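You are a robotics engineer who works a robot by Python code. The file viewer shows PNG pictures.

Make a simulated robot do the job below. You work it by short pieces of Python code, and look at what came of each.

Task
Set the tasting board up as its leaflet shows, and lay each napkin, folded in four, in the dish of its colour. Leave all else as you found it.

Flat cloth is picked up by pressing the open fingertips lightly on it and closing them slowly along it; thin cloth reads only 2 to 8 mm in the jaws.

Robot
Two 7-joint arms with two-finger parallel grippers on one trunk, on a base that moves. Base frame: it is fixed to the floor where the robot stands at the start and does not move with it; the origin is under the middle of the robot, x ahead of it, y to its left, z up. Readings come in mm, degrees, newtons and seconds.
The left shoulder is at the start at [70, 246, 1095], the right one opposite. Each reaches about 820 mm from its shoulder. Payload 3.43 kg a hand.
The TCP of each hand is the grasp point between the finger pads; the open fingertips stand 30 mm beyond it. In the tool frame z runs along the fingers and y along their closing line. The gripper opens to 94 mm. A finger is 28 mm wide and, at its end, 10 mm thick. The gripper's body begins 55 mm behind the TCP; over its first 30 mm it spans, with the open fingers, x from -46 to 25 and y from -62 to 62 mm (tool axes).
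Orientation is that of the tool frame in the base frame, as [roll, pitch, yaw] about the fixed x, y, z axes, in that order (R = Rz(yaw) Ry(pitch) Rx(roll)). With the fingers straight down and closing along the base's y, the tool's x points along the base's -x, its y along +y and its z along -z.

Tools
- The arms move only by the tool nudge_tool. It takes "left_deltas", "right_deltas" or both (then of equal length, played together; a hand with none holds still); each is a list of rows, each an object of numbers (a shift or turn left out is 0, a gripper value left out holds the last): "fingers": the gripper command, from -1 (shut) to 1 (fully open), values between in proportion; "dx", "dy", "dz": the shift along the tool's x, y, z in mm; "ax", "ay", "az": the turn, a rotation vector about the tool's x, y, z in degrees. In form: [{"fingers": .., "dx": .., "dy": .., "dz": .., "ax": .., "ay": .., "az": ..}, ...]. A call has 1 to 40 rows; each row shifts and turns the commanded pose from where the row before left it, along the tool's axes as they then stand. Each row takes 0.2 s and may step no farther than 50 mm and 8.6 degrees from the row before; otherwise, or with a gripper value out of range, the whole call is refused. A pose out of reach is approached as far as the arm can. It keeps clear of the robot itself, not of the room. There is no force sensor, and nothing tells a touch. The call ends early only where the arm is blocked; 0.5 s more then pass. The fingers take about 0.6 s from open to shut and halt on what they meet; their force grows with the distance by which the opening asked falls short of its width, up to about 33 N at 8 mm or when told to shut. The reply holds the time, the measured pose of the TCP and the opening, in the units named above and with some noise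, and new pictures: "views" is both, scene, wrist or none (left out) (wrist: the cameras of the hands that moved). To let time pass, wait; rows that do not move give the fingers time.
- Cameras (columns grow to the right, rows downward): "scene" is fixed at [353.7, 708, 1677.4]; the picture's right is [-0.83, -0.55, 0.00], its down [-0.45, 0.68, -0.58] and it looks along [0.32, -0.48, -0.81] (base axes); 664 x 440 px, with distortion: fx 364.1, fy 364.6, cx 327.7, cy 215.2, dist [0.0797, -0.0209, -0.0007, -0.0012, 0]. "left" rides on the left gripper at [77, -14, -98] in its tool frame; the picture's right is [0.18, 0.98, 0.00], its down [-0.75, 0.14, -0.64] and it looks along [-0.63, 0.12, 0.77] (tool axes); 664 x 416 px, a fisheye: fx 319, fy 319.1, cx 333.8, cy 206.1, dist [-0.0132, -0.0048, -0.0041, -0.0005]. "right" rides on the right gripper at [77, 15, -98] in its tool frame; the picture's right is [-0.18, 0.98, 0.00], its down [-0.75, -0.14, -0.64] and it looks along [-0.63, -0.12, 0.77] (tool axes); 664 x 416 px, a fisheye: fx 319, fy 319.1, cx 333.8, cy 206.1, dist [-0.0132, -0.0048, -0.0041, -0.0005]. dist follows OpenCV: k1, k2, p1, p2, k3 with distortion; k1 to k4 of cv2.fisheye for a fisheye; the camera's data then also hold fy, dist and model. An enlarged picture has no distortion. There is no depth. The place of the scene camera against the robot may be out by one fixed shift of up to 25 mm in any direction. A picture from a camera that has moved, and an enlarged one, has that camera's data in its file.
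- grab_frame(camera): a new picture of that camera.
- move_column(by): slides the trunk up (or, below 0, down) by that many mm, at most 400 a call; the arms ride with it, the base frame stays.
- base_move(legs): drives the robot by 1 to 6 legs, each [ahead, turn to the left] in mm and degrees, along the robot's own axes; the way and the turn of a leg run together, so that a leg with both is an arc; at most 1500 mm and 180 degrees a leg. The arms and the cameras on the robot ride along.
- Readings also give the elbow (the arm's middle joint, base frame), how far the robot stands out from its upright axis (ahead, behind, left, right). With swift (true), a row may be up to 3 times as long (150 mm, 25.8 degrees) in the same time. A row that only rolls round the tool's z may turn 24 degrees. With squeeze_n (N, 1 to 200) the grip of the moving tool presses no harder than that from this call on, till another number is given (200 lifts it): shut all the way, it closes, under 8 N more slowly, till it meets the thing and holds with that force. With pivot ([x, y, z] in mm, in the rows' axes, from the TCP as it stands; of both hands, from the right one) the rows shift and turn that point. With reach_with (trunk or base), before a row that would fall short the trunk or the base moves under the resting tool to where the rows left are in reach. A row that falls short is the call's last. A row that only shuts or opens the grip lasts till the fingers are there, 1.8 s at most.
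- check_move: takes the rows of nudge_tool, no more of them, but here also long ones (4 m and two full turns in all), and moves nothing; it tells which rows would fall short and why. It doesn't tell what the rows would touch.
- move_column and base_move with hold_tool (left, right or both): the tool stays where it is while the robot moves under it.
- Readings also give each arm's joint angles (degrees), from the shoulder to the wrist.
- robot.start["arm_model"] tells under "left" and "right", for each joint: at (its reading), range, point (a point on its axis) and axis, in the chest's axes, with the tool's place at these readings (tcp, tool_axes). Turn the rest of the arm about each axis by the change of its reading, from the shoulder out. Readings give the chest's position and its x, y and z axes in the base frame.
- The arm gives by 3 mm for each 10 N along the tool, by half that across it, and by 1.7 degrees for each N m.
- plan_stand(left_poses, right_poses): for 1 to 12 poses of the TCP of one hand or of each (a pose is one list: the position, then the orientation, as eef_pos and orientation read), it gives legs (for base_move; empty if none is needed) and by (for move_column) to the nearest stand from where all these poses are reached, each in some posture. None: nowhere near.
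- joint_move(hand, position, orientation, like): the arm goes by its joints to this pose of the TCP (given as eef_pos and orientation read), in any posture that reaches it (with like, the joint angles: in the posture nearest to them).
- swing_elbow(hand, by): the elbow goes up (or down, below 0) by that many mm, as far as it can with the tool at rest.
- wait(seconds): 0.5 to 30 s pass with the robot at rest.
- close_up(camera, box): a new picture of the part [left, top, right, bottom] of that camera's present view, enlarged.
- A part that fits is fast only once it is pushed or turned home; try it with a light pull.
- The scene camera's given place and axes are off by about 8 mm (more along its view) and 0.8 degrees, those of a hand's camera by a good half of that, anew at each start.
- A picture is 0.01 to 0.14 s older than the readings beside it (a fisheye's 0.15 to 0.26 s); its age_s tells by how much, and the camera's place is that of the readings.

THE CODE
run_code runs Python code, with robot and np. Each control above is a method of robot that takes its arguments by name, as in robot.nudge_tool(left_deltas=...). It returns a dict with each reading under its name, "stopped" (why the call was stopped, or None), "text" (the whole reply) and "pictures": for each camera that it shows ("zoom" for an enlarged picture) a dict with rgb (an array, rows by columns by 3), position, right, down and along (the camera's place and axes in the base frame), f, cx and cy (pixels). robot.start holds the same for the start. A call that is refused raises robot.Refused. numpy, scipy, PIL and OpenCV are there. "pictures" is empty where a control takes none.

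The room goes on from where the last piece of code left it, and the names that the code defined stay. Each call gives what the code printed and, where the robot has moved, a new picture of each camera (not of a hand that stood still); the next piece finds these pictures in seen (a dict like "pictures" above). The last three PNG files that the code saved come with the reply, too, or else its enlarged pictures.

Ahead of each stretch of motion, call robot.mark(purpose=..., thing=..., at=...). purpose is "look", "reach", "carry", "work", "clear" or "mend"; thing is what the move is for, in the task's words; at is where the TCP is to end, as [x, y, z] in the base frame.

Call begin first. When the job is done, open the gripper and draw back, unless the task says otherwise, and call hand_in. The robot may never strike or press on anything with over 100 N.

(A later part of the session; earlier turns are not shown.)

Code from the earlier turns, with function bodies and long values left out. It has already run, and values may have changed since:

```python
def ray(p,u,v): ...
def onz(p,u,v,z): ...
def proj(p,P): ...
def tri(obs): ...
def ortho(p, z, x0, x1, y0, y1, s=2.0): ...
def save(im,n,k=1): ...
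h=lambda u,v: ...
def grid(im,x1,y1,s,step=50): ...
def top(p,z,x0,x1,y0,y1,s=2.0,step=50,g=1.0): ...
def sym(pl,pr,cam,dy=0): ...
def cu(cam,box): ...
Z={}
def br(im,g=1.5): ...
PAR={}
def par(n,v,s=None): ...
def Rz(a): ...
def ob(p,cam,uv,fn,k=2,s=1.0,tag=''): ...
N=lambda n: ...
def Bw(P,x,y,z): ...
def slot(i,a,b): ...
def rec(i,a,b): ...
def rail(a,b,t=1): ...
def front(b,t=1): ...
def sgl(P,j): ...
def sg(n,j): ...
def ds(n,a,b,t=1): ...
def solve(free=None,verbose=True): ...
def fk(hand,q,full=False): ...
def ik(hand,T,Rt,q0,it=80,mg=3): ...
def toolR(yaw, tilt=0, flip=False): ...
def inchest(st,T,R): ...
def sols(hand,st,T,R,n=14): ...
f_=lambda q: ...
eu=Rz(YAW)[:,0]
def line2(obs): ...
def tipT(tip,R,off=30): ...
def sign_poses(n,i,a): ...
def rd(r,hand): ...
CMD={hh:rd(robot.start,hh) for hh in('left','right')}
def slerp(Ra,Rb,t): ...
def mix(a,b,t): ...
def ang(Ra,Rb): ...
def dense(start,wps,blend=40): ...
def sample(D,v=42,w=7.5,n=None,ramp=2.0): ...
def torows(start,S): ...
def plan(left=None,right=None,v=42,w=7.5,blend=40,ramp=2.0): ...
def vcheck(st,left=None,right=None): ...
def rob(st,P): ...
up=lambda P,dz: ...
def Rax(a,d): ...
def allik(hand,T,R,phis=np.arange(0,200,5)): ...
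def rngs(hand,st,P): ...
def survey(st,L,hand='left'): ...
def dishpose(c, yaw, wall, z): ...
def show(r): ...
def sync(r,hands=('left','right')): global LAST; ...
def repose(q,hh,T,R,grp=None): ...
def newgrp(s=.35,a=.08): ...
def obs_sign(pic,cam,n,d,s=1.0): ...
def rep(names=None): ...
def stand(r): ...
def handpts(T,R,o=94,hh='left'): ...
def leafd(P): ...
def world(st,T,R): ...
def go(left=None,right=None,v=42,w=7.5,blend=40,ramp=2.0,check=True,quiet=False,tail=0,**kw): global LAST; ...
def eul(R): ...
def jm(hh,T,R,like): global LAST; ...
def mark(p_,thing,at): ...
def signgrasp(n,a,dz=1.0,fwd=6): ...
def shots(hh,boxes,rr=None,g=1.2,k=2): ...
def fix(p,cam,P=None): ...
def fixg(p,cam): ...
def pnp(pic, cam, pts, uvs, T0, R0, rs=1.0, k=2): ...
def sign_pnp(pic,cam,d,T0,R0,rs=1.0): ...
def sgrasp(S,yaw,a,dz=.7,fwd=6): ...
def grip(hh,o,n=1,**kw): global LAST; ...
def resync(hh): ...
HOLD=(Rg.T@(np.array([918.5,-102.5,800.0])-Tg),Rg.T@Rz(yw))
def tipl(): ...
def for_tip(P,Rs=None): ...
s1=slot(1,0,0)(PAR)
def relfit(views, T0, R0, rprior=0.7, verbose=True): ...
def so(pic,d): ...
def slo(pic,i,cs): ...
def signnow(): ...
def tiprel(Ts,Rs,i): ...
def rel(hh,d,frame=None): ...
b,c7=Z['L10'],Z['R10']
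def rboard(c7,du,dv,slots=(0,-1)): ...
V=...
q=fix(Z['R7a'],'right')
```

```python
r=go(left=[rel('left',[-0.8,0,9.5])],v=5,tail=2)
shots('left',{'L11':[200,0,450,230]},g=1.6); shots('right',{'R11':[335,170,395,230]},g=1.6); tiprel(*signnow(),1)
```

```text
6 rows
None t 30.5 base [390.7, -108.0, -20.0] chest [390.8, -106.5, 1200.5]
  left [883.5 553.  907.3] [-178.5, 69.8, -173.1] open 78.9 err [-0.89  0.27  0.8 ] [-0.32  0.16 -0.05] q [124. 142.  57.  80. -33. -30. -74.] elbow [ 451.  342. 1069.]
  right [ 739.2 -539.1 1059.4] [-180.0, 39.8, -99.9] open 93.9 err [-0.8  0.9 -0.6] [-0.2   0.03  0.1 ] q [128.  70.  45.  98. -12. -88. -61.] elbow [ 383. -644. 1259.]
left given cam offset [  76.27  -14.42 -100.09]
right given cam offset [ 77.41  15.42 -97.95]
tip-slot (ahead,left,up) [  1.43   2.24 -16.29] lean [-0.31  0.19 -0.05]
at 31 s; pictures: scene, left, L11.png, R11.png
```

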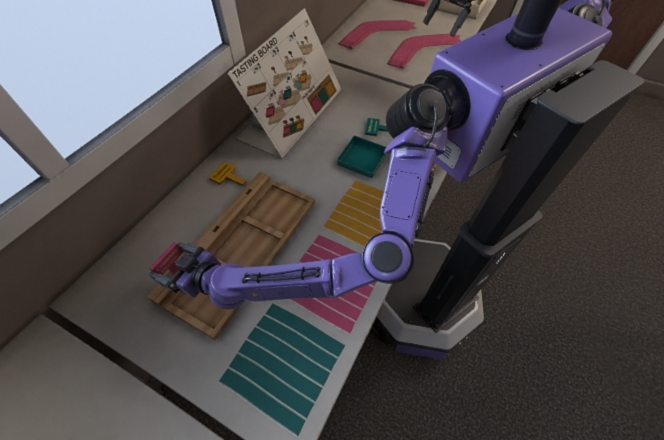

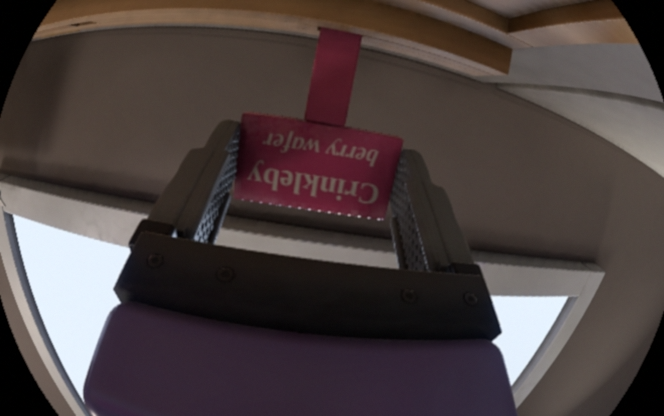

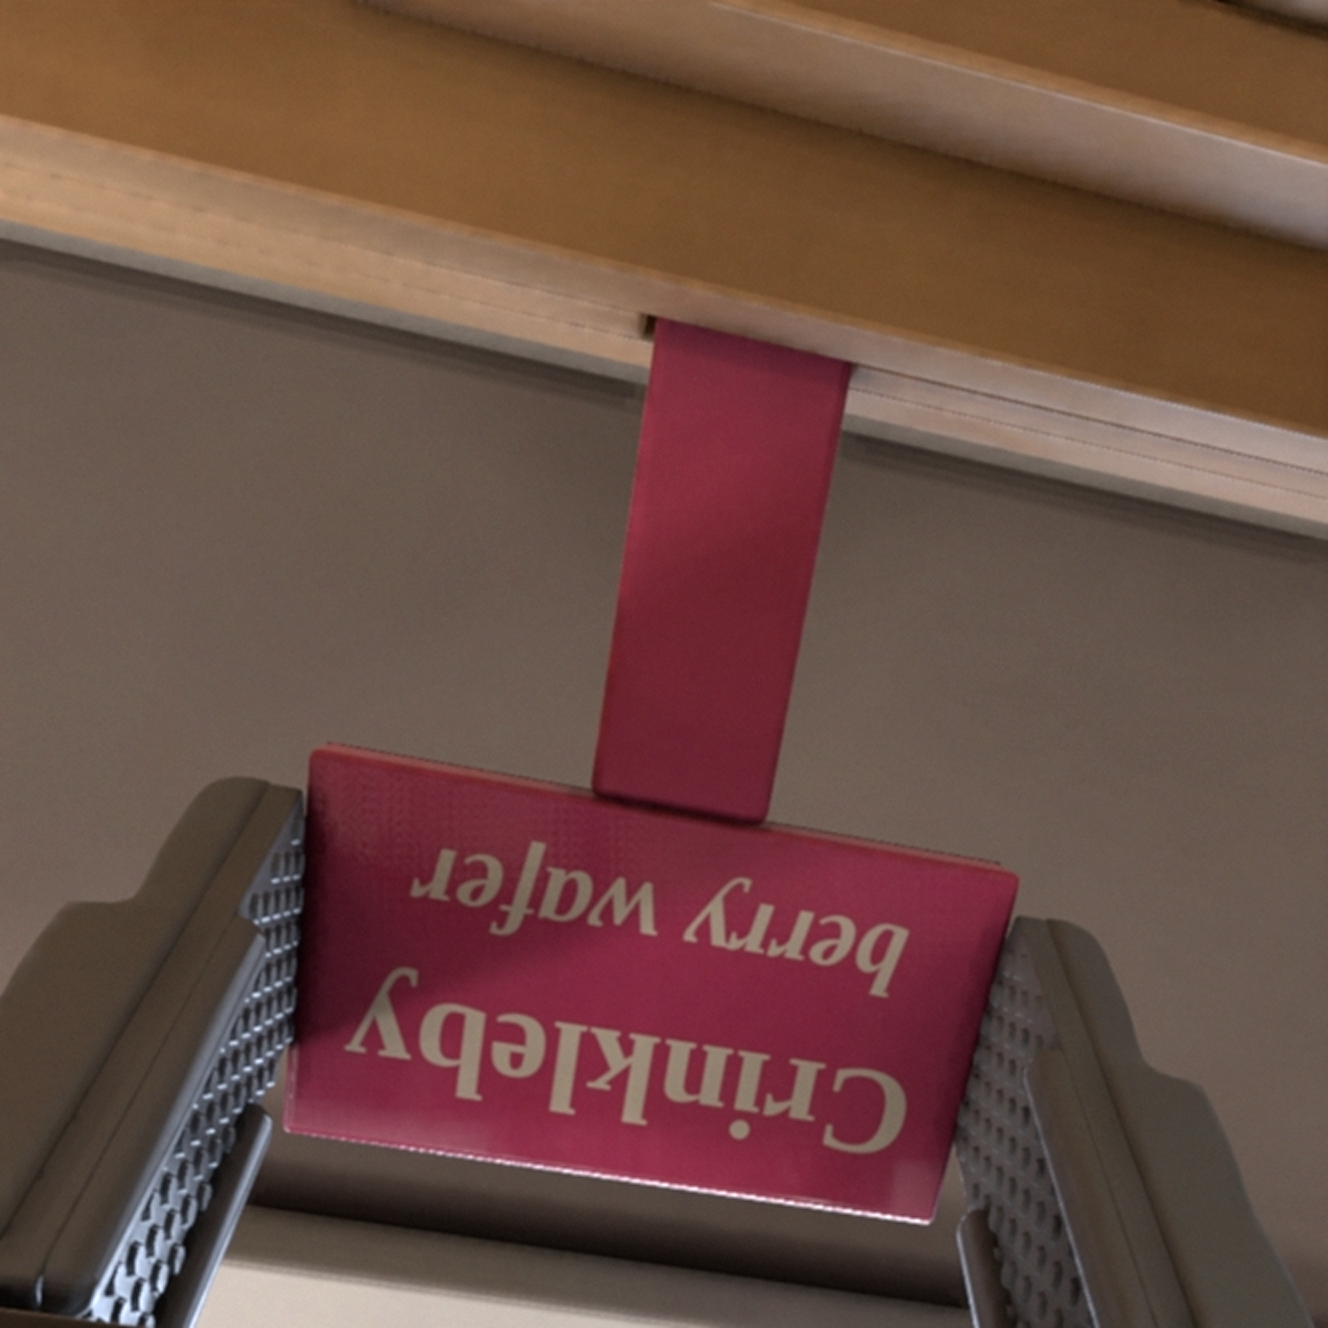

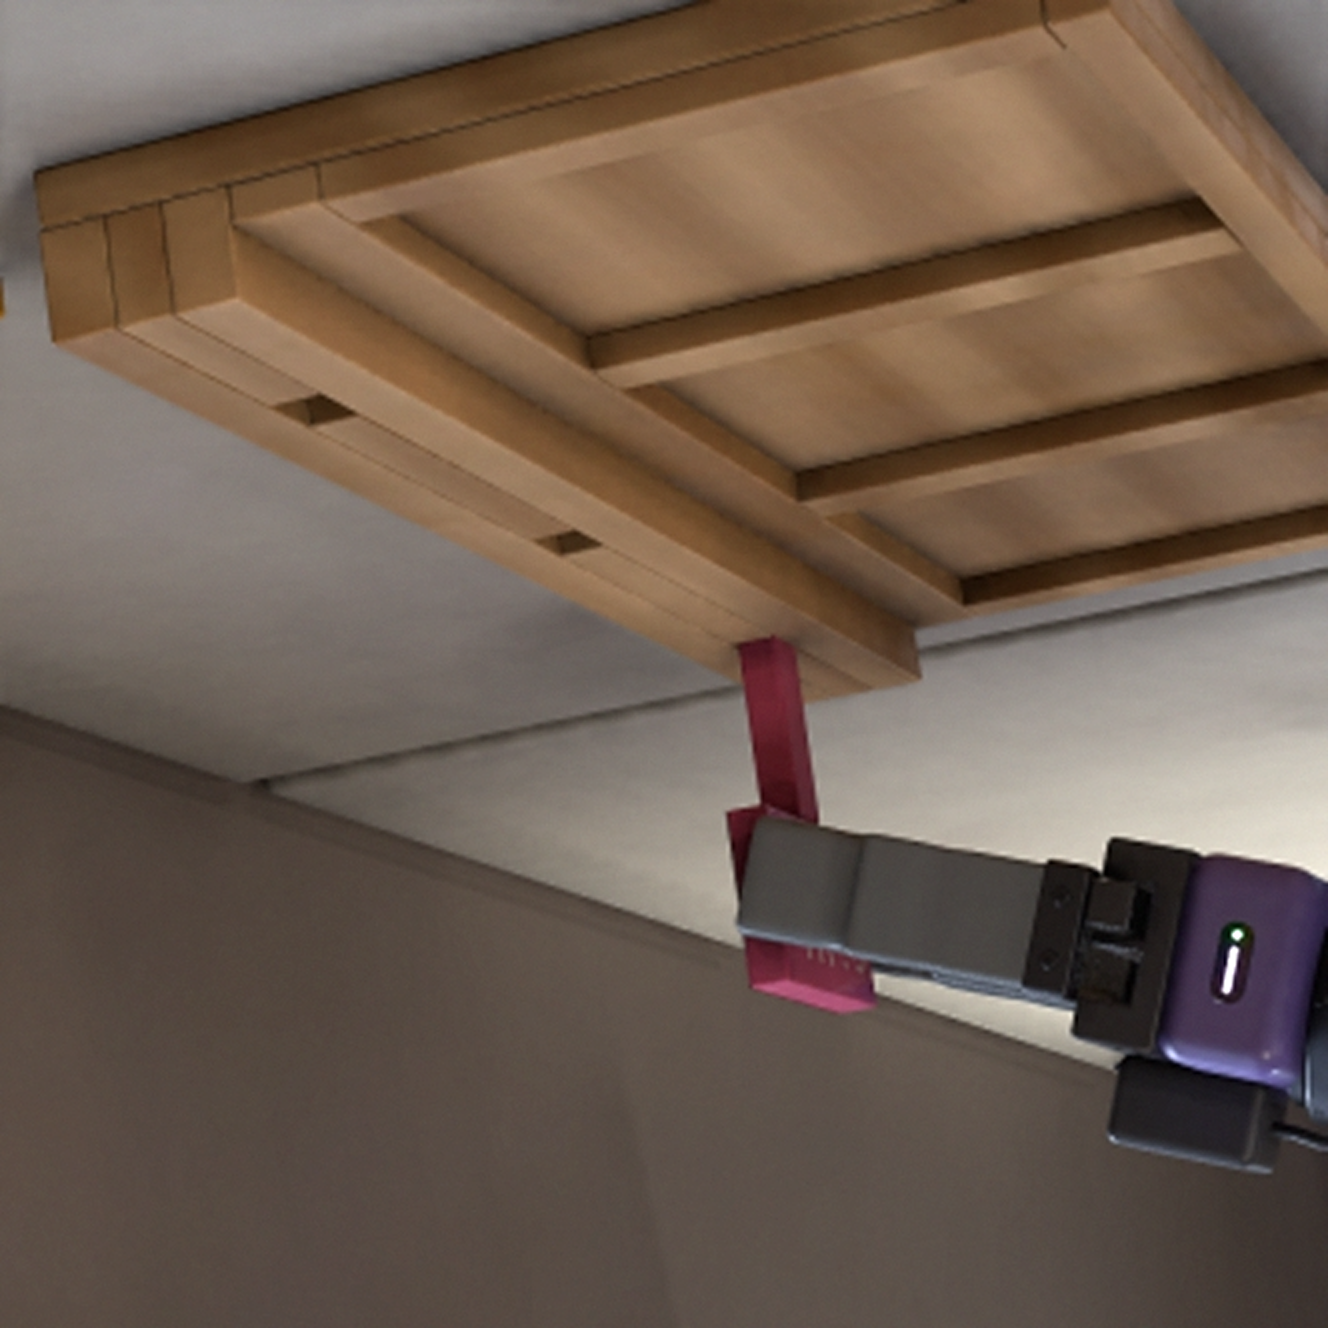

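```python
def depth(pic,uvs,gap=1.0):
    q=fix(pic,'left'); Ts=pic['T']+pic['R']@HOLD[0]; Rs=pic['R']@HOLD[1]; out=[]
    for uv,g in uvs:
        o,d=ray(q,*h(*uv)); o=Rs.T@(o-Ts); d=Rs.T@d; out.append(o+d*(PAR['sd'][2]+g-o[2])/d[2])
    return np.array(out)
print('tip',depth(Z['L7a'],[((790,129),-.5)]),'shoulder',depth(Z['L7a'],[((450,777),0),((880,853),0)]))
for g in(.3,1,1.7): print(g,depth(Z['L10'],[((745,384),g)]),depth(Z['L11'],[((753,341),g)]))
im=np.hstack([Z[k]['rgb'][140:230,300:450] for k in('L10','L11')]); save(br(im,2),'cmp.png',4)
```

```text
tip [[-85.53  -0.11   8.25]] shoulder [[-21.35 -24.5    8.75]
 [-21.7   23.35   8.75]]
0.3 [[-63.89  -0.32   9.05]] [[-67.67  -0.25   9.05]]
1 [[-63.76  -0.35   9.75]] [[-67.52  -0.28   9.75]]
1.7 [[-63.63  -0.38  10.45]] [[-67.38  -0.31  10.45]]
at 31 s; pictures: cmp.png
```

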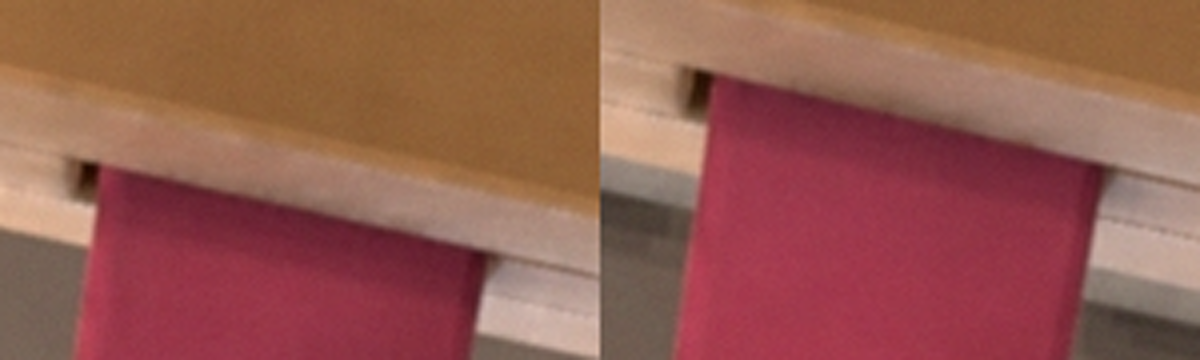

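```python
mark('work','pink sign',rel('left',[0,0,-4])[0])
r=go(left=[rel('left',[0.3,-0.3,17])],v=8,quiet=True)
r=go(left=[rel('left',[0,0,-30])],v=7,tail=3)
shots('left',{'L12':[200,0,450,230]},g=1.6); tiprel(*signnow(),1)
```

```text
9 rows
None t 33.5 base [390.7, -107.9, -20.0] chest [388.8, -108.7, 1200.2]
  left [883.8 551.6 904. ] [179.4, 71.0, -174.7] open 78.9 err [-0.92 -0.87 10.5 ] [ 0.5  -0.96  0.32] q [126. 143.  56.  78. -33. -30. -76.] elbow [ 449.  340. 1058.]
  right [ 736.6 -540.9 1059.1] [-179.9, 40.1, -99.9] open 93.9 err [-3.4 -0.9 -0.9] [ 0.09 -0.09  0.04] q [128.  70.  45.  98. -12. -88. -61.] elbow [ 383. -644. 1259.]
left given cam offset [ 78.48 -14.7  -99.38]
tip-slot (ahead,left,up) [  3.48   2.14 -18.99] lean [ 0.41 -1.    0.32]
at 34 s; pictures: scene, left, L12.png
```

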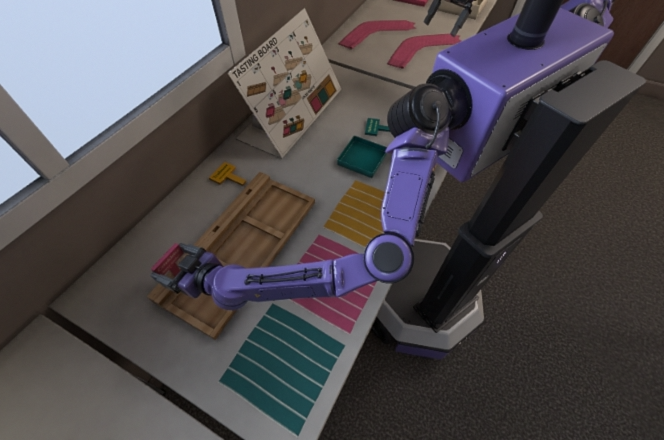

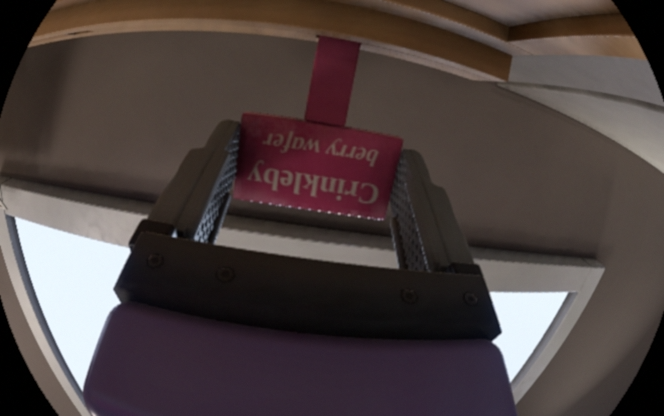

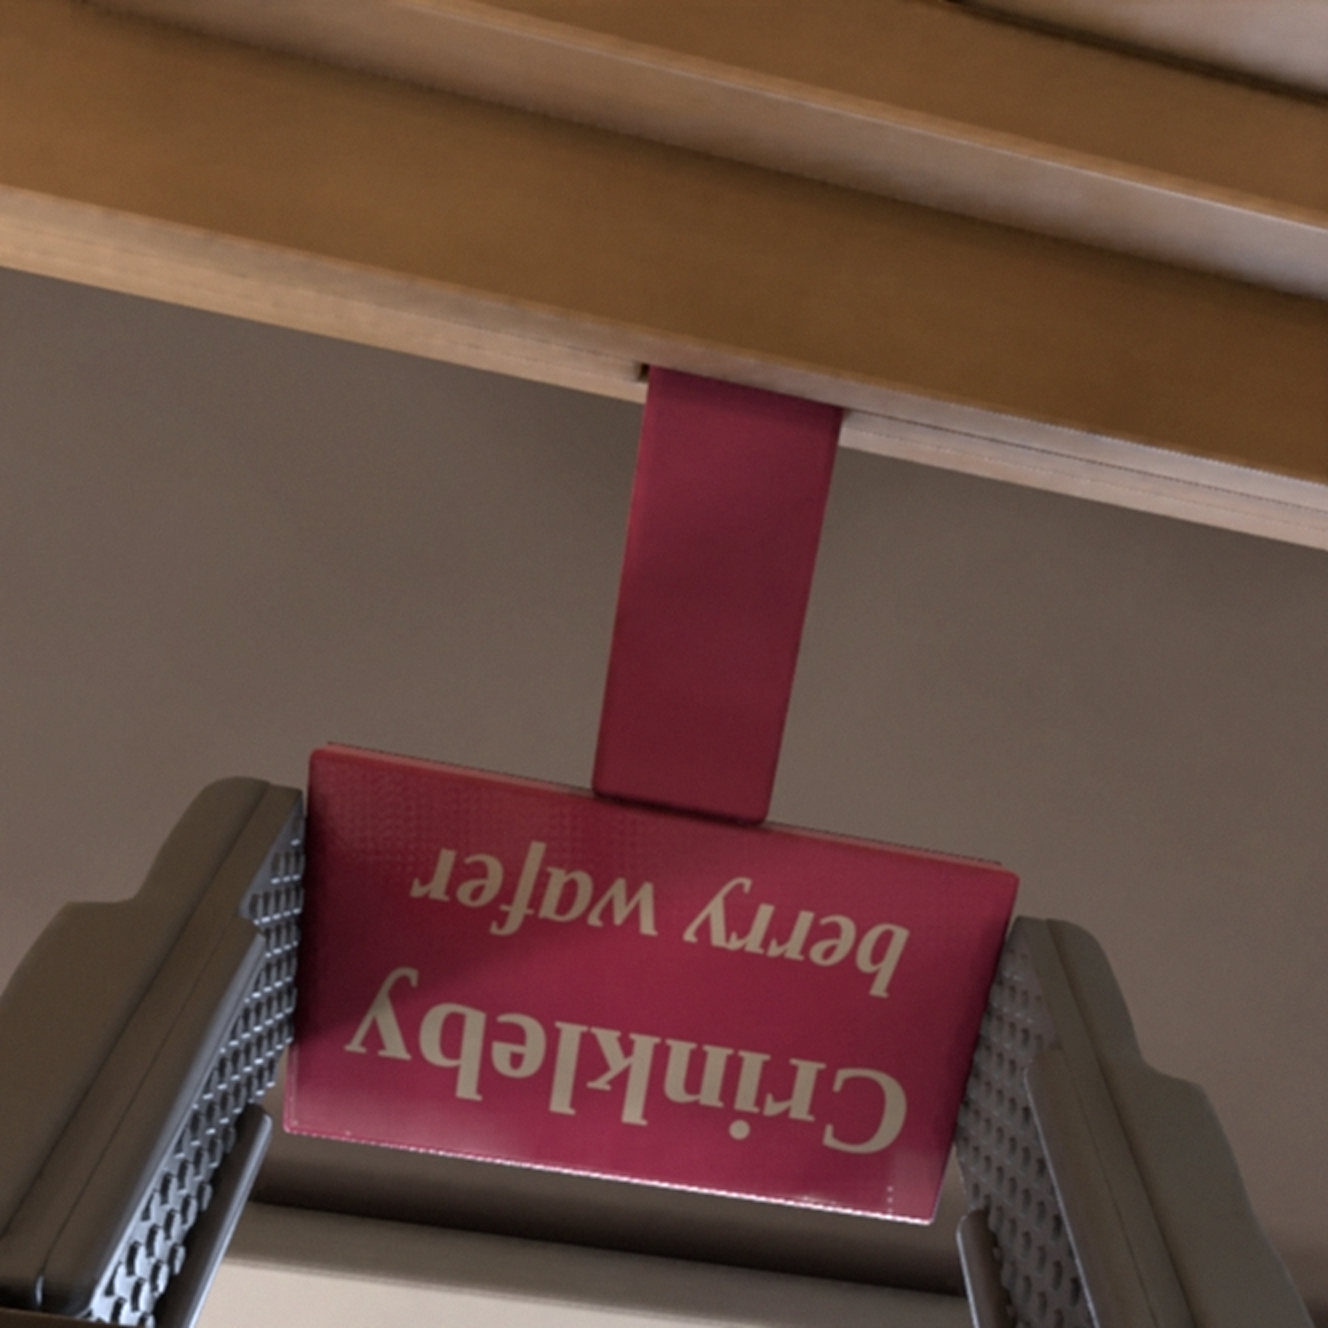

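```python
r=go(left=[rel('left',[0,0,10.4])],v=4,tail=2)
shots('left',{'L13':[200,0,450,230]},g=1.6)
im=np.hstack([Z[k]['rgb'][140:230,300:450] for k in('L12','L13')]); save(br(im,2),'cmp.png',4)
```

```text
7 rows
None t 35.0 base [390.7, -108.0, -20.0] chest [391.8, -106.2, 1200.6]
  left [884.4 551.5 903.3] [-179.6, 69.9, -173.9] open 78.9 err [-0.32 -0.97 -0.6 ] [0.06 0.11 0.18] q [124. 142.  56.  80. -33. -30. -75.] elbow [ 451.  345. 1068.]
  right [ 738.  -539.2 1060.8] [179.9, 39.9, -100.0] open 93.9 err [-2.   0.8  0.8] [-0.09  0.09  0.06] q [128.  70.  45.  98. -12. -88. -61.] elbow [ 388. -647. 1257.]
left given cam offset [ 75.89 -12.55 -98.47]
at 35 s; pictures: scene, L13.png, cmp.png
```

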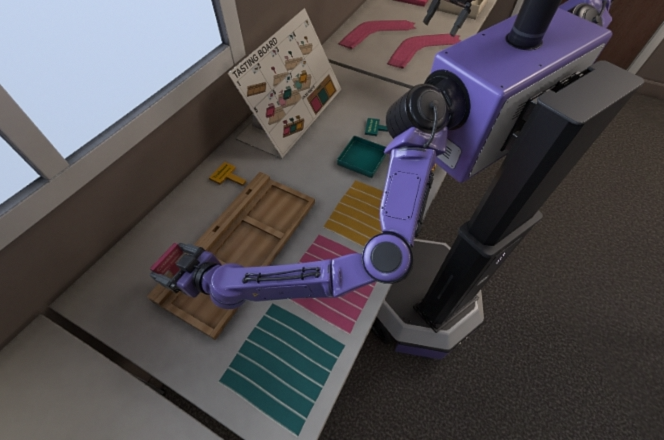

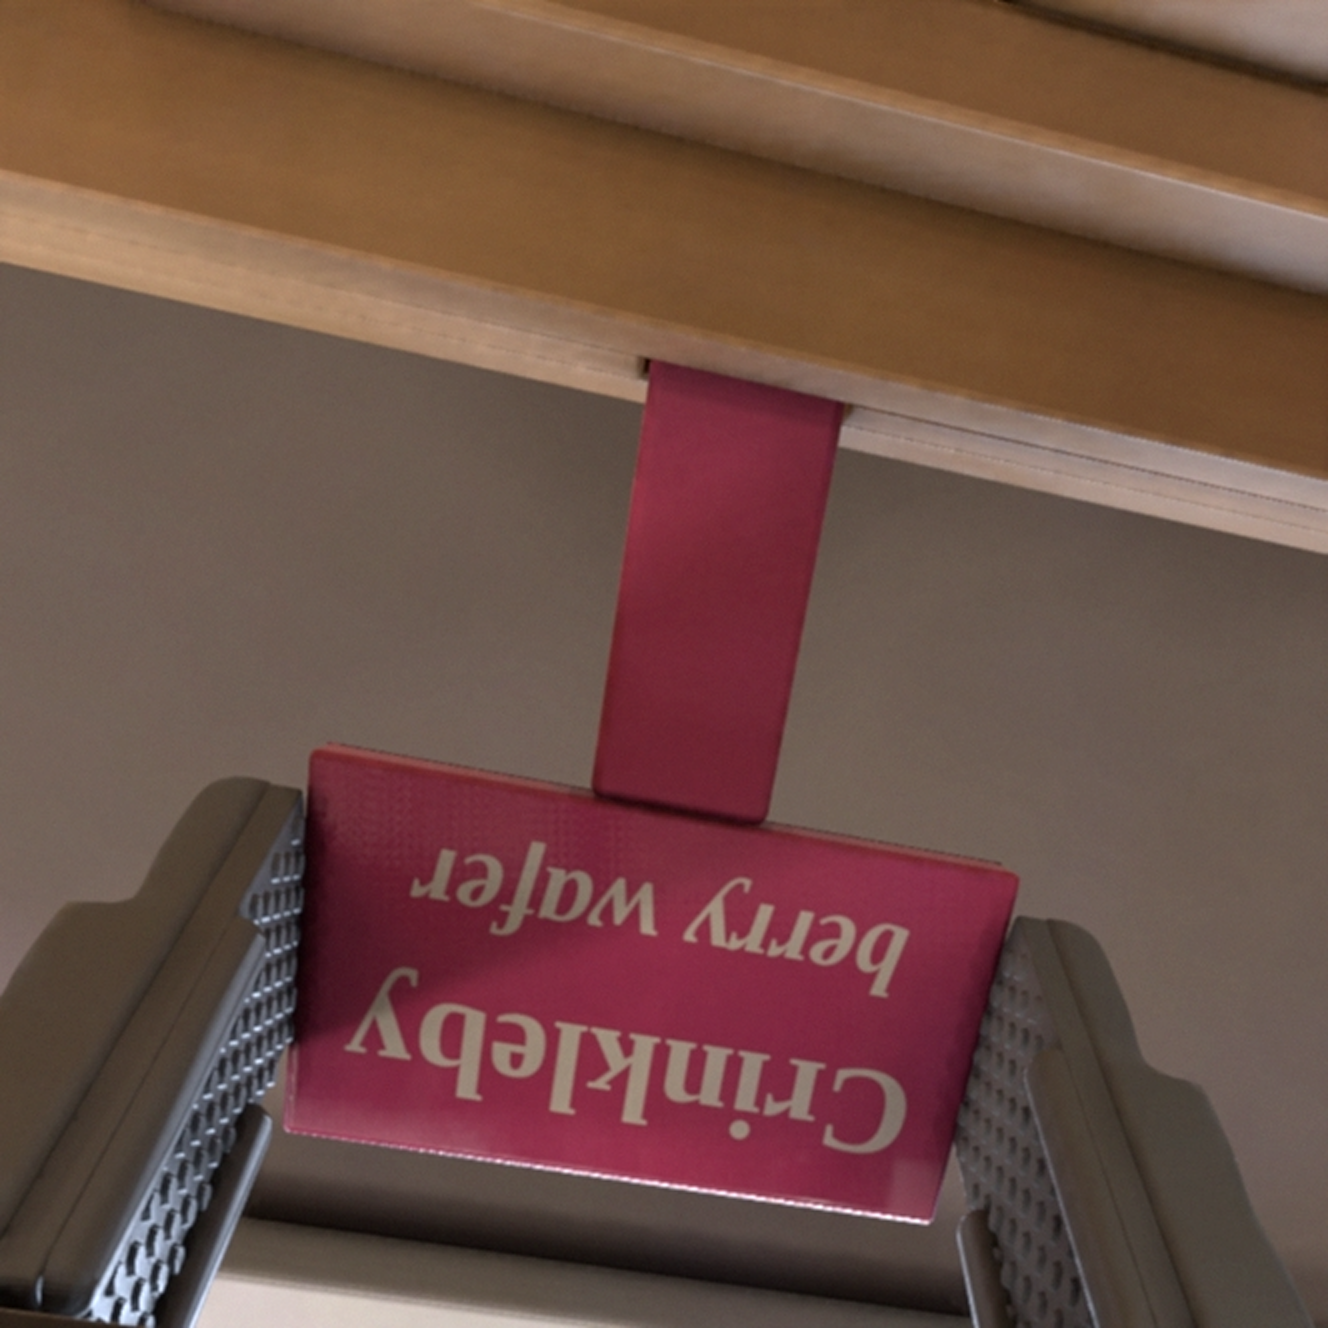

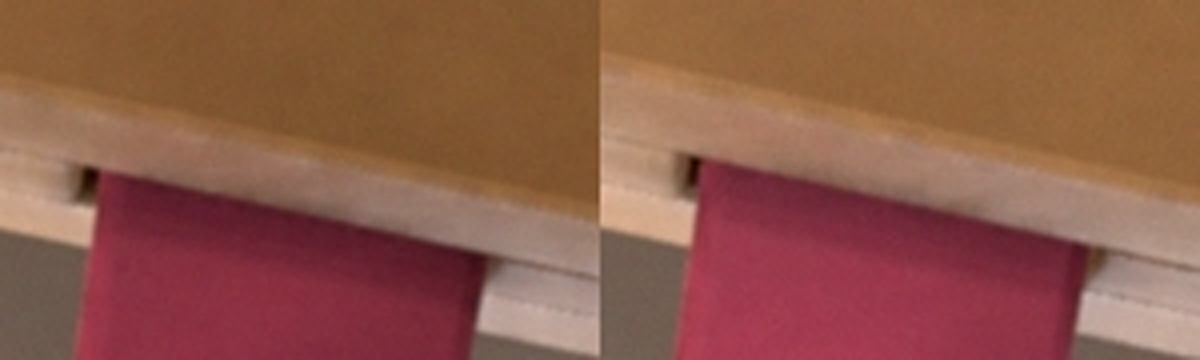

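```python
r=go(left=[rel('left',[0,0,1.3])],v=1,tail=2)
shots('left',{'L14':[200,0,450,230]},g=1.6); shots('right',{'R14':[335,170,395,230]},g=1.6)
im=np.hstack([Z[k]['rgb'][140:230,300:450] for k in('L13','L14')]); save(br(im,2),'cmp.png',4)
```

```text
5 rows
None t 36.3 base [390.7, -108.0, -20.0] chest [391.9, -106.3, 1200.6]
  left [884.7 552.9 905.4] [-179.5, 69.9, -173.8] open 78.9 err [-0.02  0.43  0.2 ] [0.03 0.1  0.18] q [124. 142.  56.  80. -33. -30. -74.] elbow [ 448.  344. 1069.]
  right [ 738.1 -539.1 1060.5] [179.9, 39.9, -100.0] open 93.9 err [-1.9  0.9  0.5] [-0.09  0.09  0.06] q [128.  70.  45.  98. -12. -88. -61.] elbow [ 386. -647. 1260.]
left given cam offset [ 76.71 -15.68 -99.79]
right given cam offset [ 77.54  13.35 -96.87]
at 36 s; pictures: scene, L14.png, R14.png, cmp.png
```

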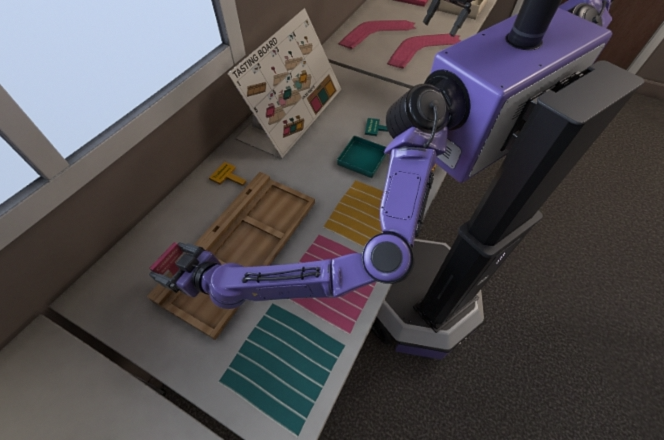

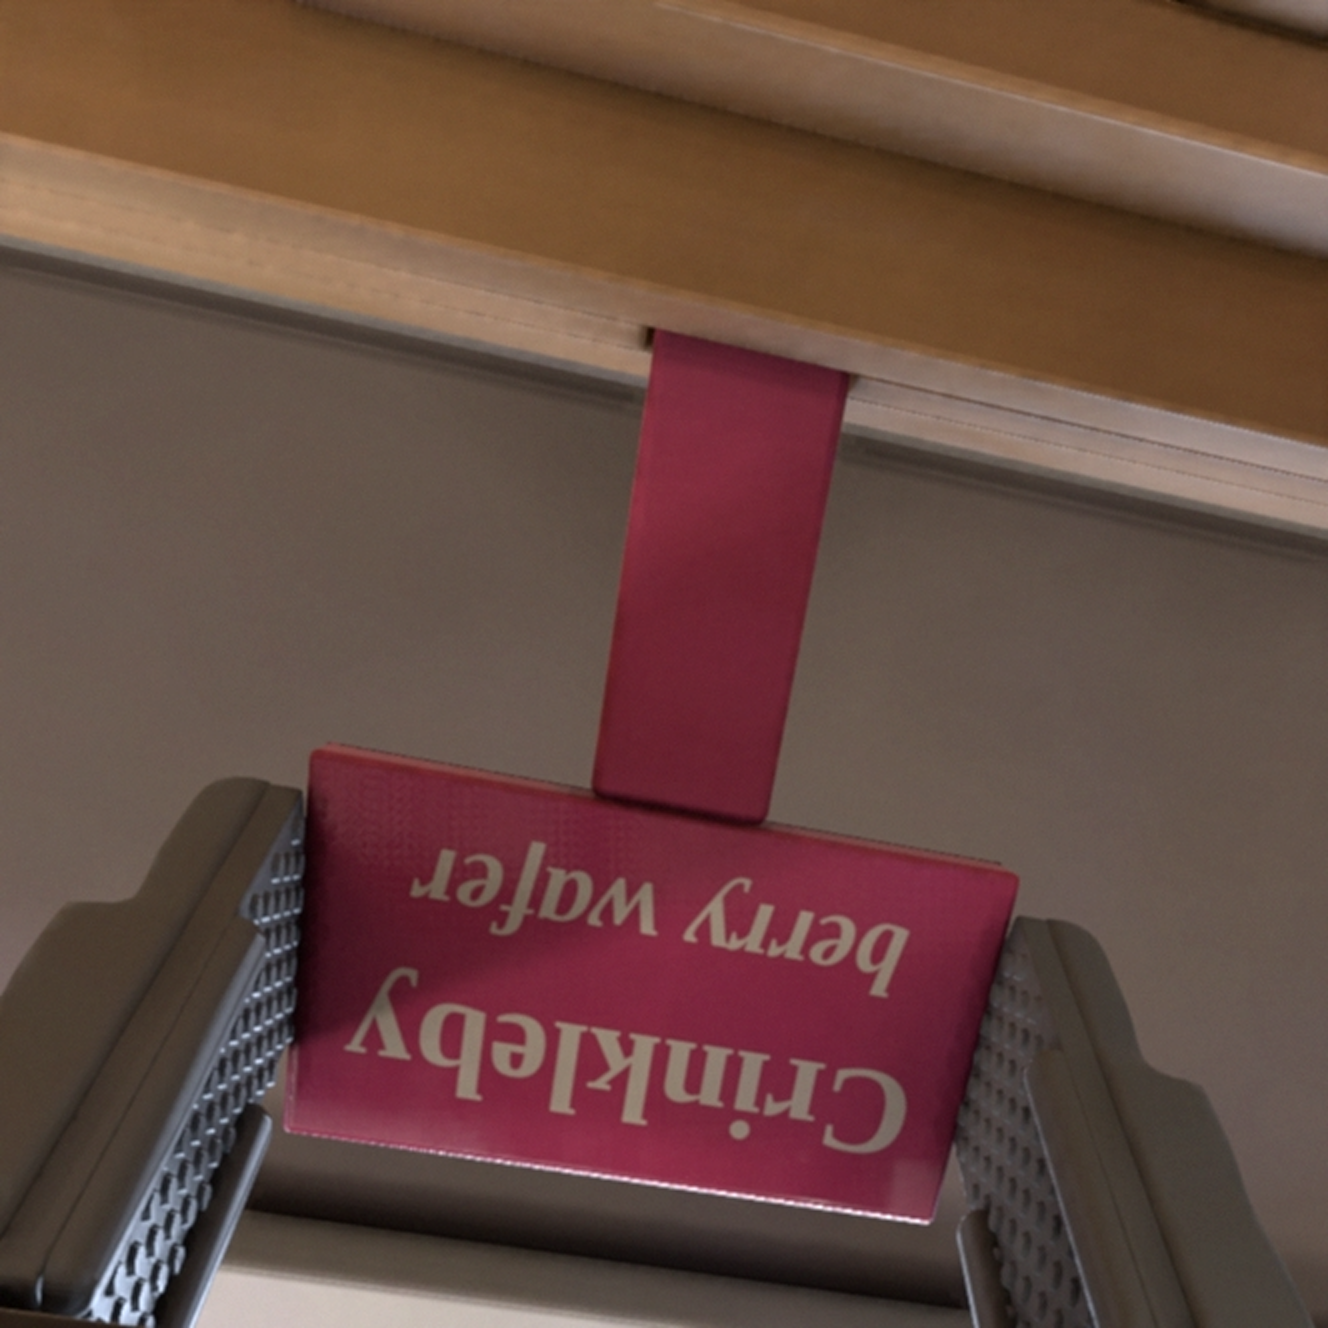

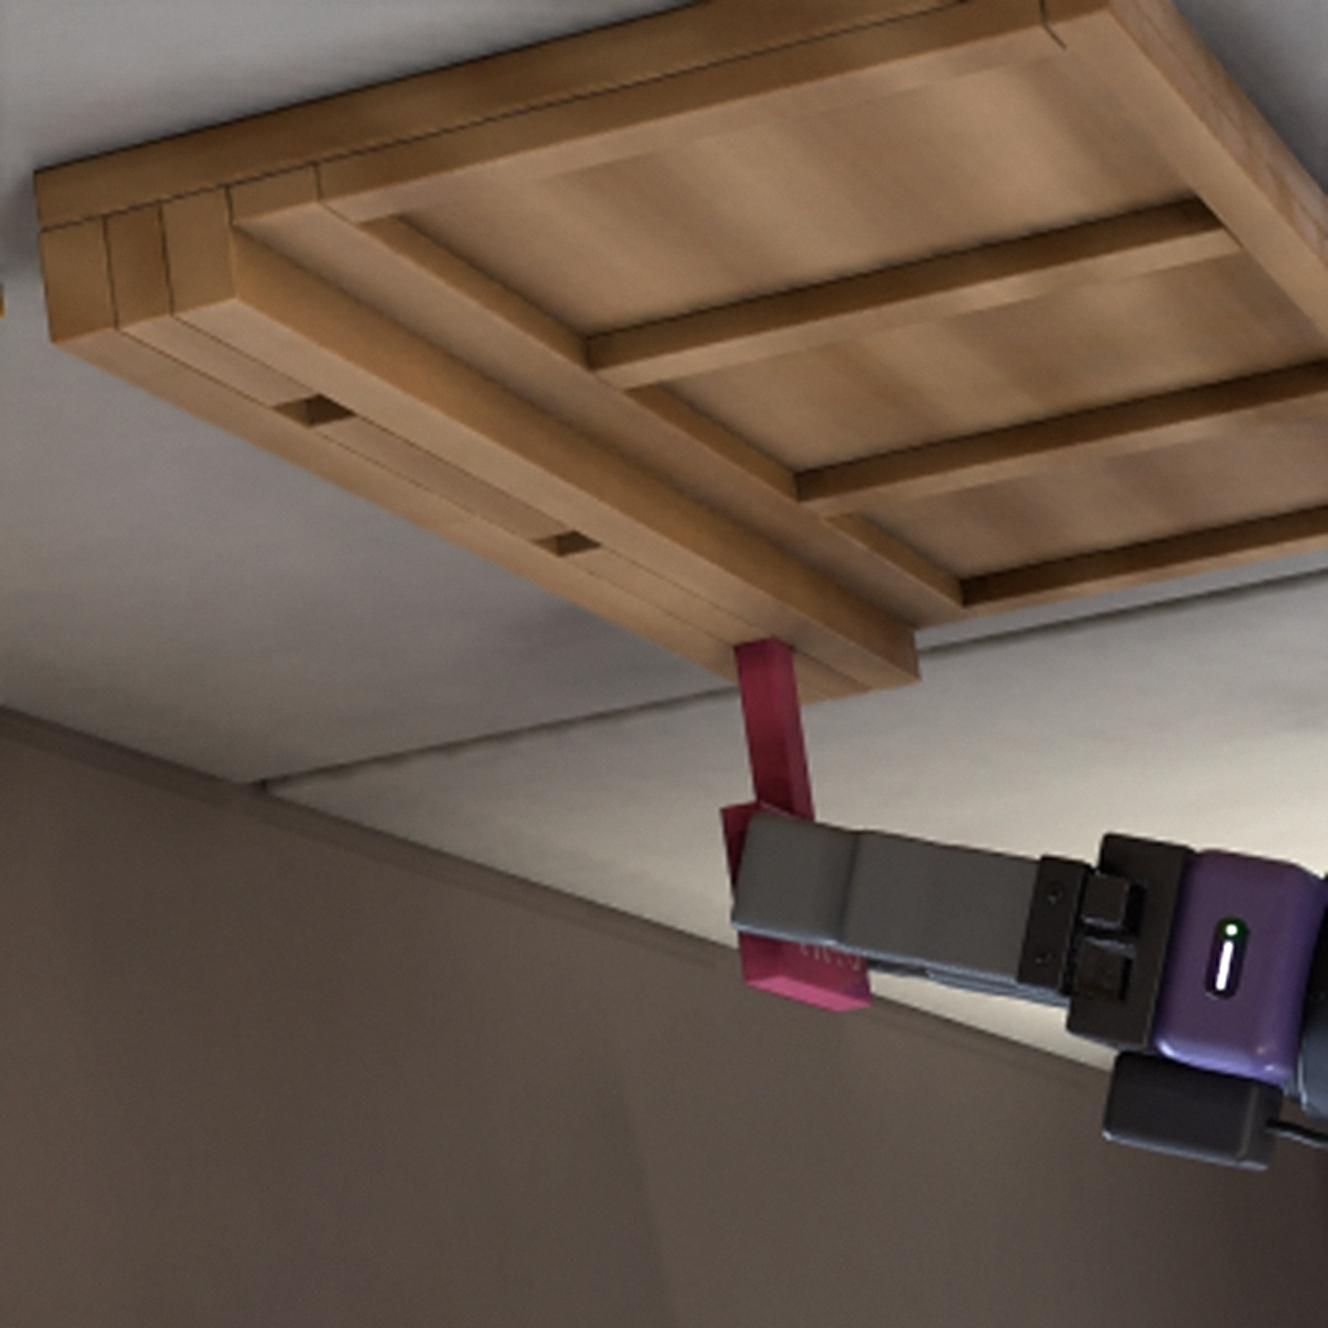

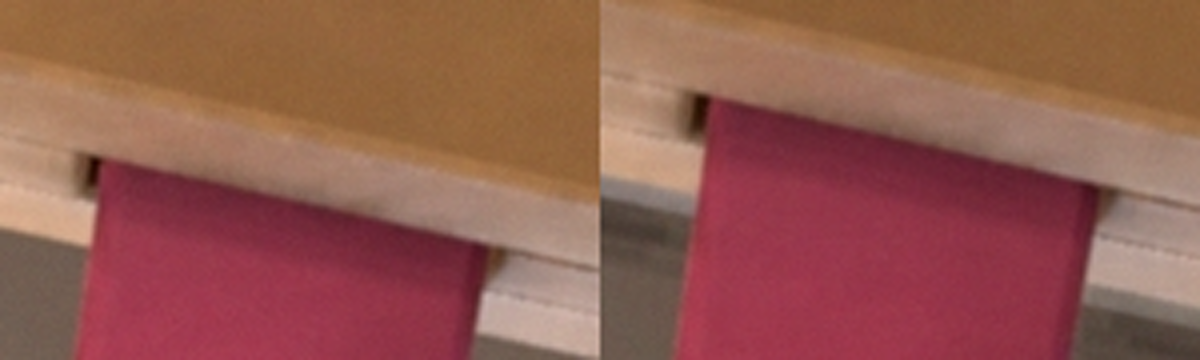

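```python
r=go(left=[rel('left',[0,0,18.5])],v=9,quiet=True)
r=go(left=[rel('left',[0,0,-28])],v=8,tail=2)
r=go(left=[rel('left',[0,0,6.8])],v=4,tail=1)
print(CMD['left'][0])
shots('left',{'L15':[200,0,450,230]},g=1.6)
im=np.hstack([Z[k]['rgb'][140:230,300:450] for k in('L13','L15')]); save(br(im,2),'cmp.png',4)
```

```text
8 rows
None t 39.1 base [390.7, -108.0, -20.0] chest [389.8, -108.6, 1200.6]
  left [882.8 551.7 901.9] [179.8, 70.8, -174.6] open 78.9 err [-1.92 -0.77  6.2 ] [ 0.35 -0.77  0.04] q [126. 143.  56.  79. -32. -30. -76.] elbow [ 451.  339. 1060.]
  right [ 736.  -540.8 1059.7] [-179.9, 40.1, -99.8] open 93.9 err [-4.  -0.8 -0.3] [ 0.09 -0.09  0.14] q [128.  70.  45.  98. -12. -88. -61.] elbow [ 386. -647. 1260.]
5 rows
None t 40.3 base [390.7, -108.0, -20.0] chest [390.2, -106.8, 1200.5]
  left [884.1 552.4 903.3] [-179.4, 69.9, -173.9] open 78.9 err [-0.62 -0.07  0.8 ] [-0.01  0.1  -0.01] q [124. 142.  56.  79. -32. -30. -75.] elbow [ 449.  345. 1066.]
  right [ 737.8 -539.6 1060.8] [-180.0, 39.8, -99.9] open 93.9 err [-2.2  0.4  0.8] [-0.2   0.03  0.1 ] q [128.  70.  45.  98. -12. -88. -61.] elbow [ 386. -647. 1260.]
[884.72 552.47 902.5 ]
left given cam offset [ 77.94 -14.52 -98.48]
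at 40 s; pictures: scene, L15.png, cmp.png
```

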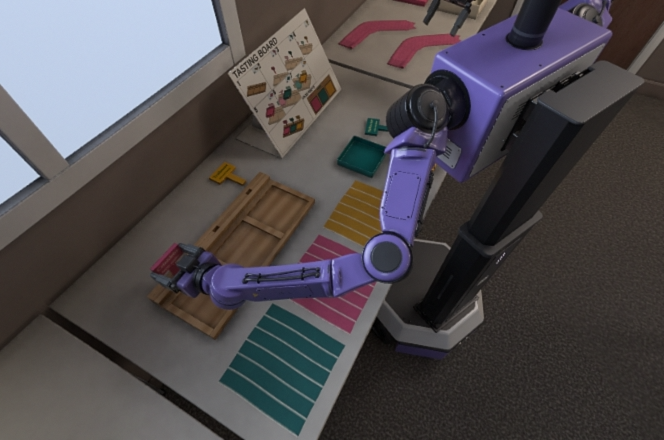

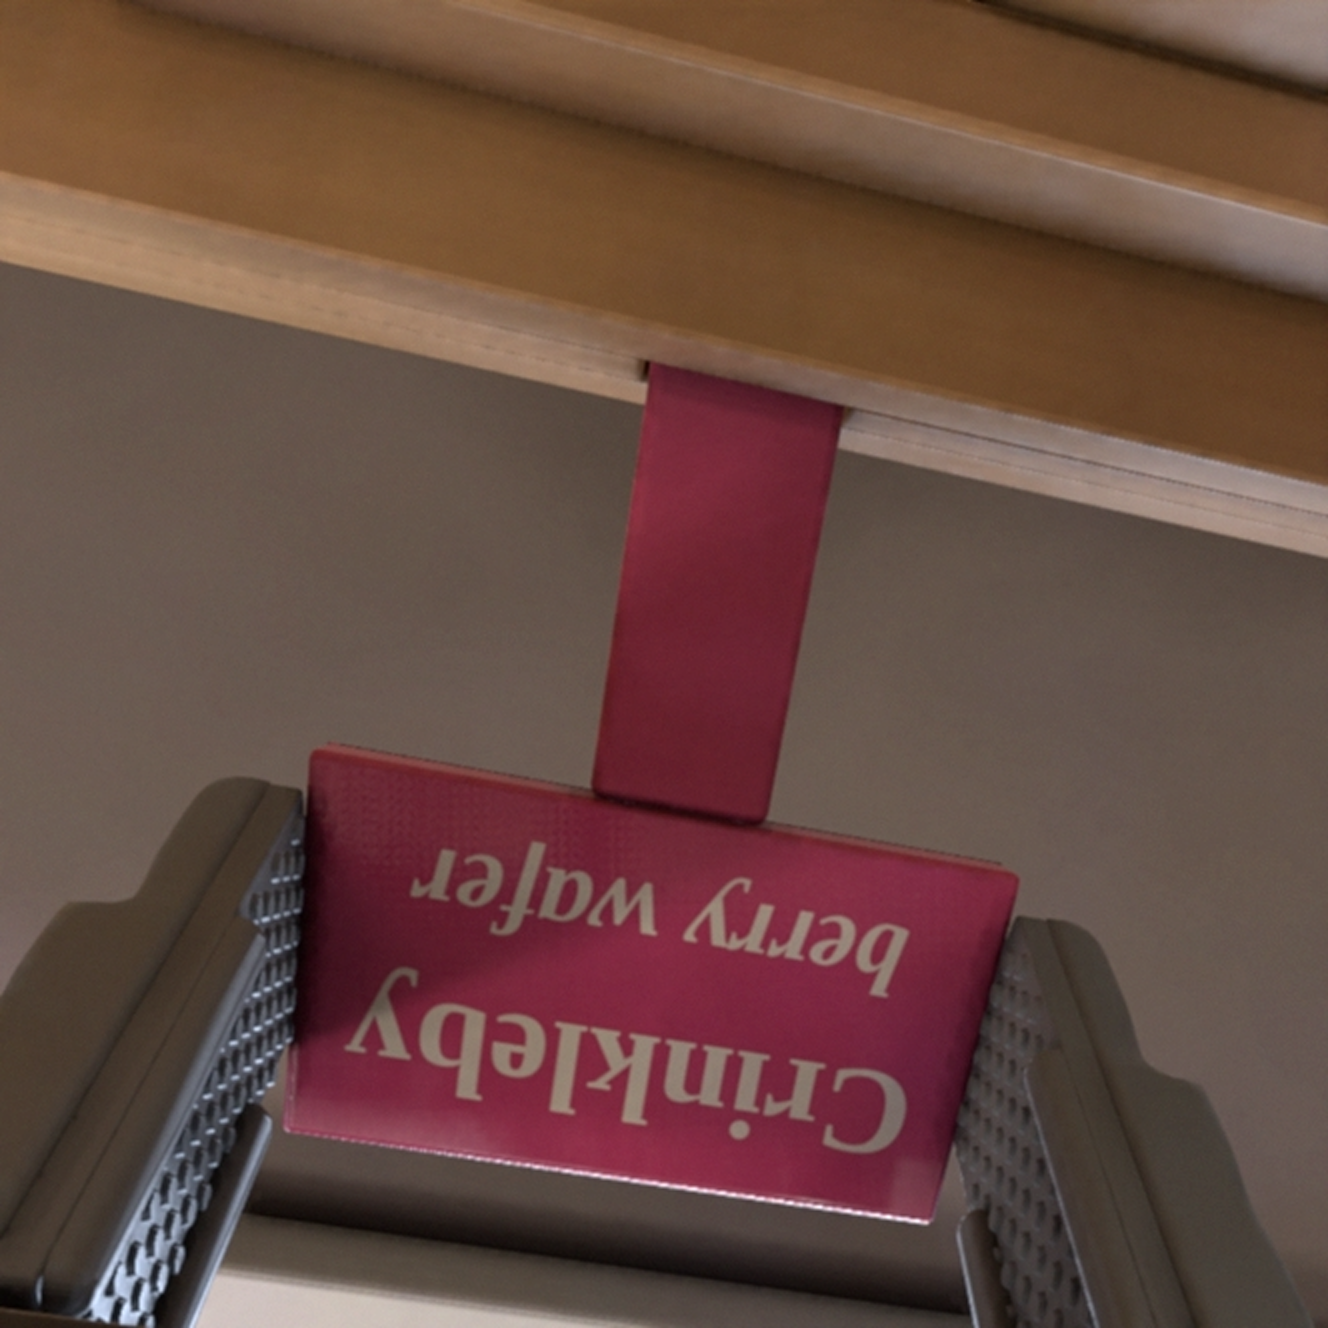

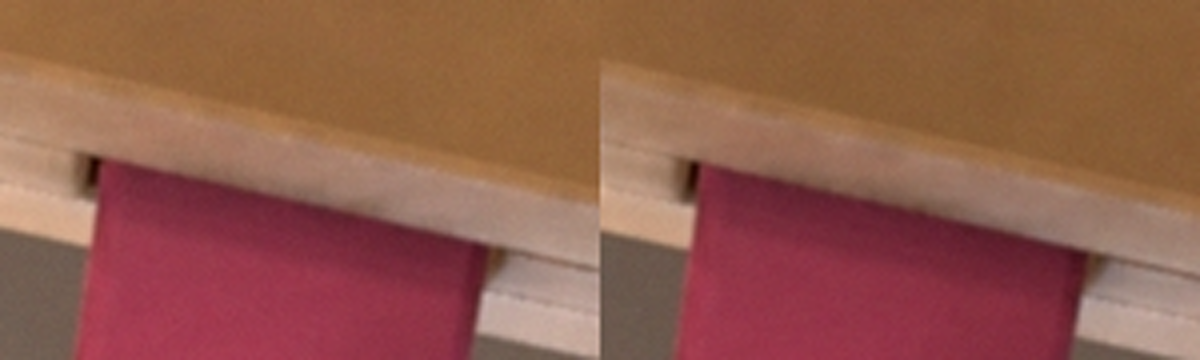

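```python
mark('clear','pink sign',CMD['left'][0]+[-45,0,40]); r=grip('left',94)
T0,R0=CMD['left']; G=sgrasp([797.5,-236,800.6],23.3,20); H_=(G[0]+[0,0,24],G[1])
WP=[(T0-R0[:,2]*45+[0,0,15],R0),(np.array([850,330,975.]),slerp(R0,G[1],.25)),(np.array([850,-60,960.]),slerp(R0,G[1],.8)),(G[0]+[0,0,75],G[1]),H_]
PL=plan(left=WP,blend=50); print(len(PL['left']),robot.check_move(left_deltas=torows(CMD['left'],PL['left']))['text'])
for T,R,_ in PL['left'][::3]:
    H=handpts(T,R); print(T,round(leafd(H)),round(H[:,2].min()),'max u',round((H[:4]@eu).max()-s1@eu))
```

```text
None t 40.8 base [390.7, -108.0, -20.0] chest [390.3, -106.5, 1200.6]
  left [884.  552.6 903.2] [-179.4, 70.0, -173.8] open 93.7 err [-0.72  0.13  0.7 ] [ 0.01 -0.    0.09] q [124. 142.  56.  79. -32. -30. -75.] elbow [ 449.  345. 1066.]
  right [ 738.1 -539.3 1060.9] [-180.0, 39.8, -99.9] open 93.9 err [-1.9  0.7  0.9] [-0.2   0.03  0.1 ] q [128.  70.  45.  98. -12. -88. -61.] elbow [ 386. -647. 1260.]
23 left hand would fall short: row 10, 11, 12, 13, 14 (row 10: joint 4 at its end (1 is at the shoulder); short by 43.0 mm and 5.0 degrees; another posture of the arm reaches the last pose; with reach_with the robot looks for a place from which the rows are in reach)
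[873.05 551.35 910.92] 444 859 max u -4
[845.63 459.42 950.05] 369 921 max u -39
[849.44 337.65 971.47] 265 938 max u -45
[850.   214.03 970.54] 175 934 max u -57
[850.    90.38 965.78] 143 929 max u -71
[849.28 -33.22 960.38] 152 927 max u -87
[ 824.57 -150.89  933.39] 169 900 max u -127
[ 801.21 -234.4   872.37] 154 839 max u -162
at 41 s; pictures: scene, left
```

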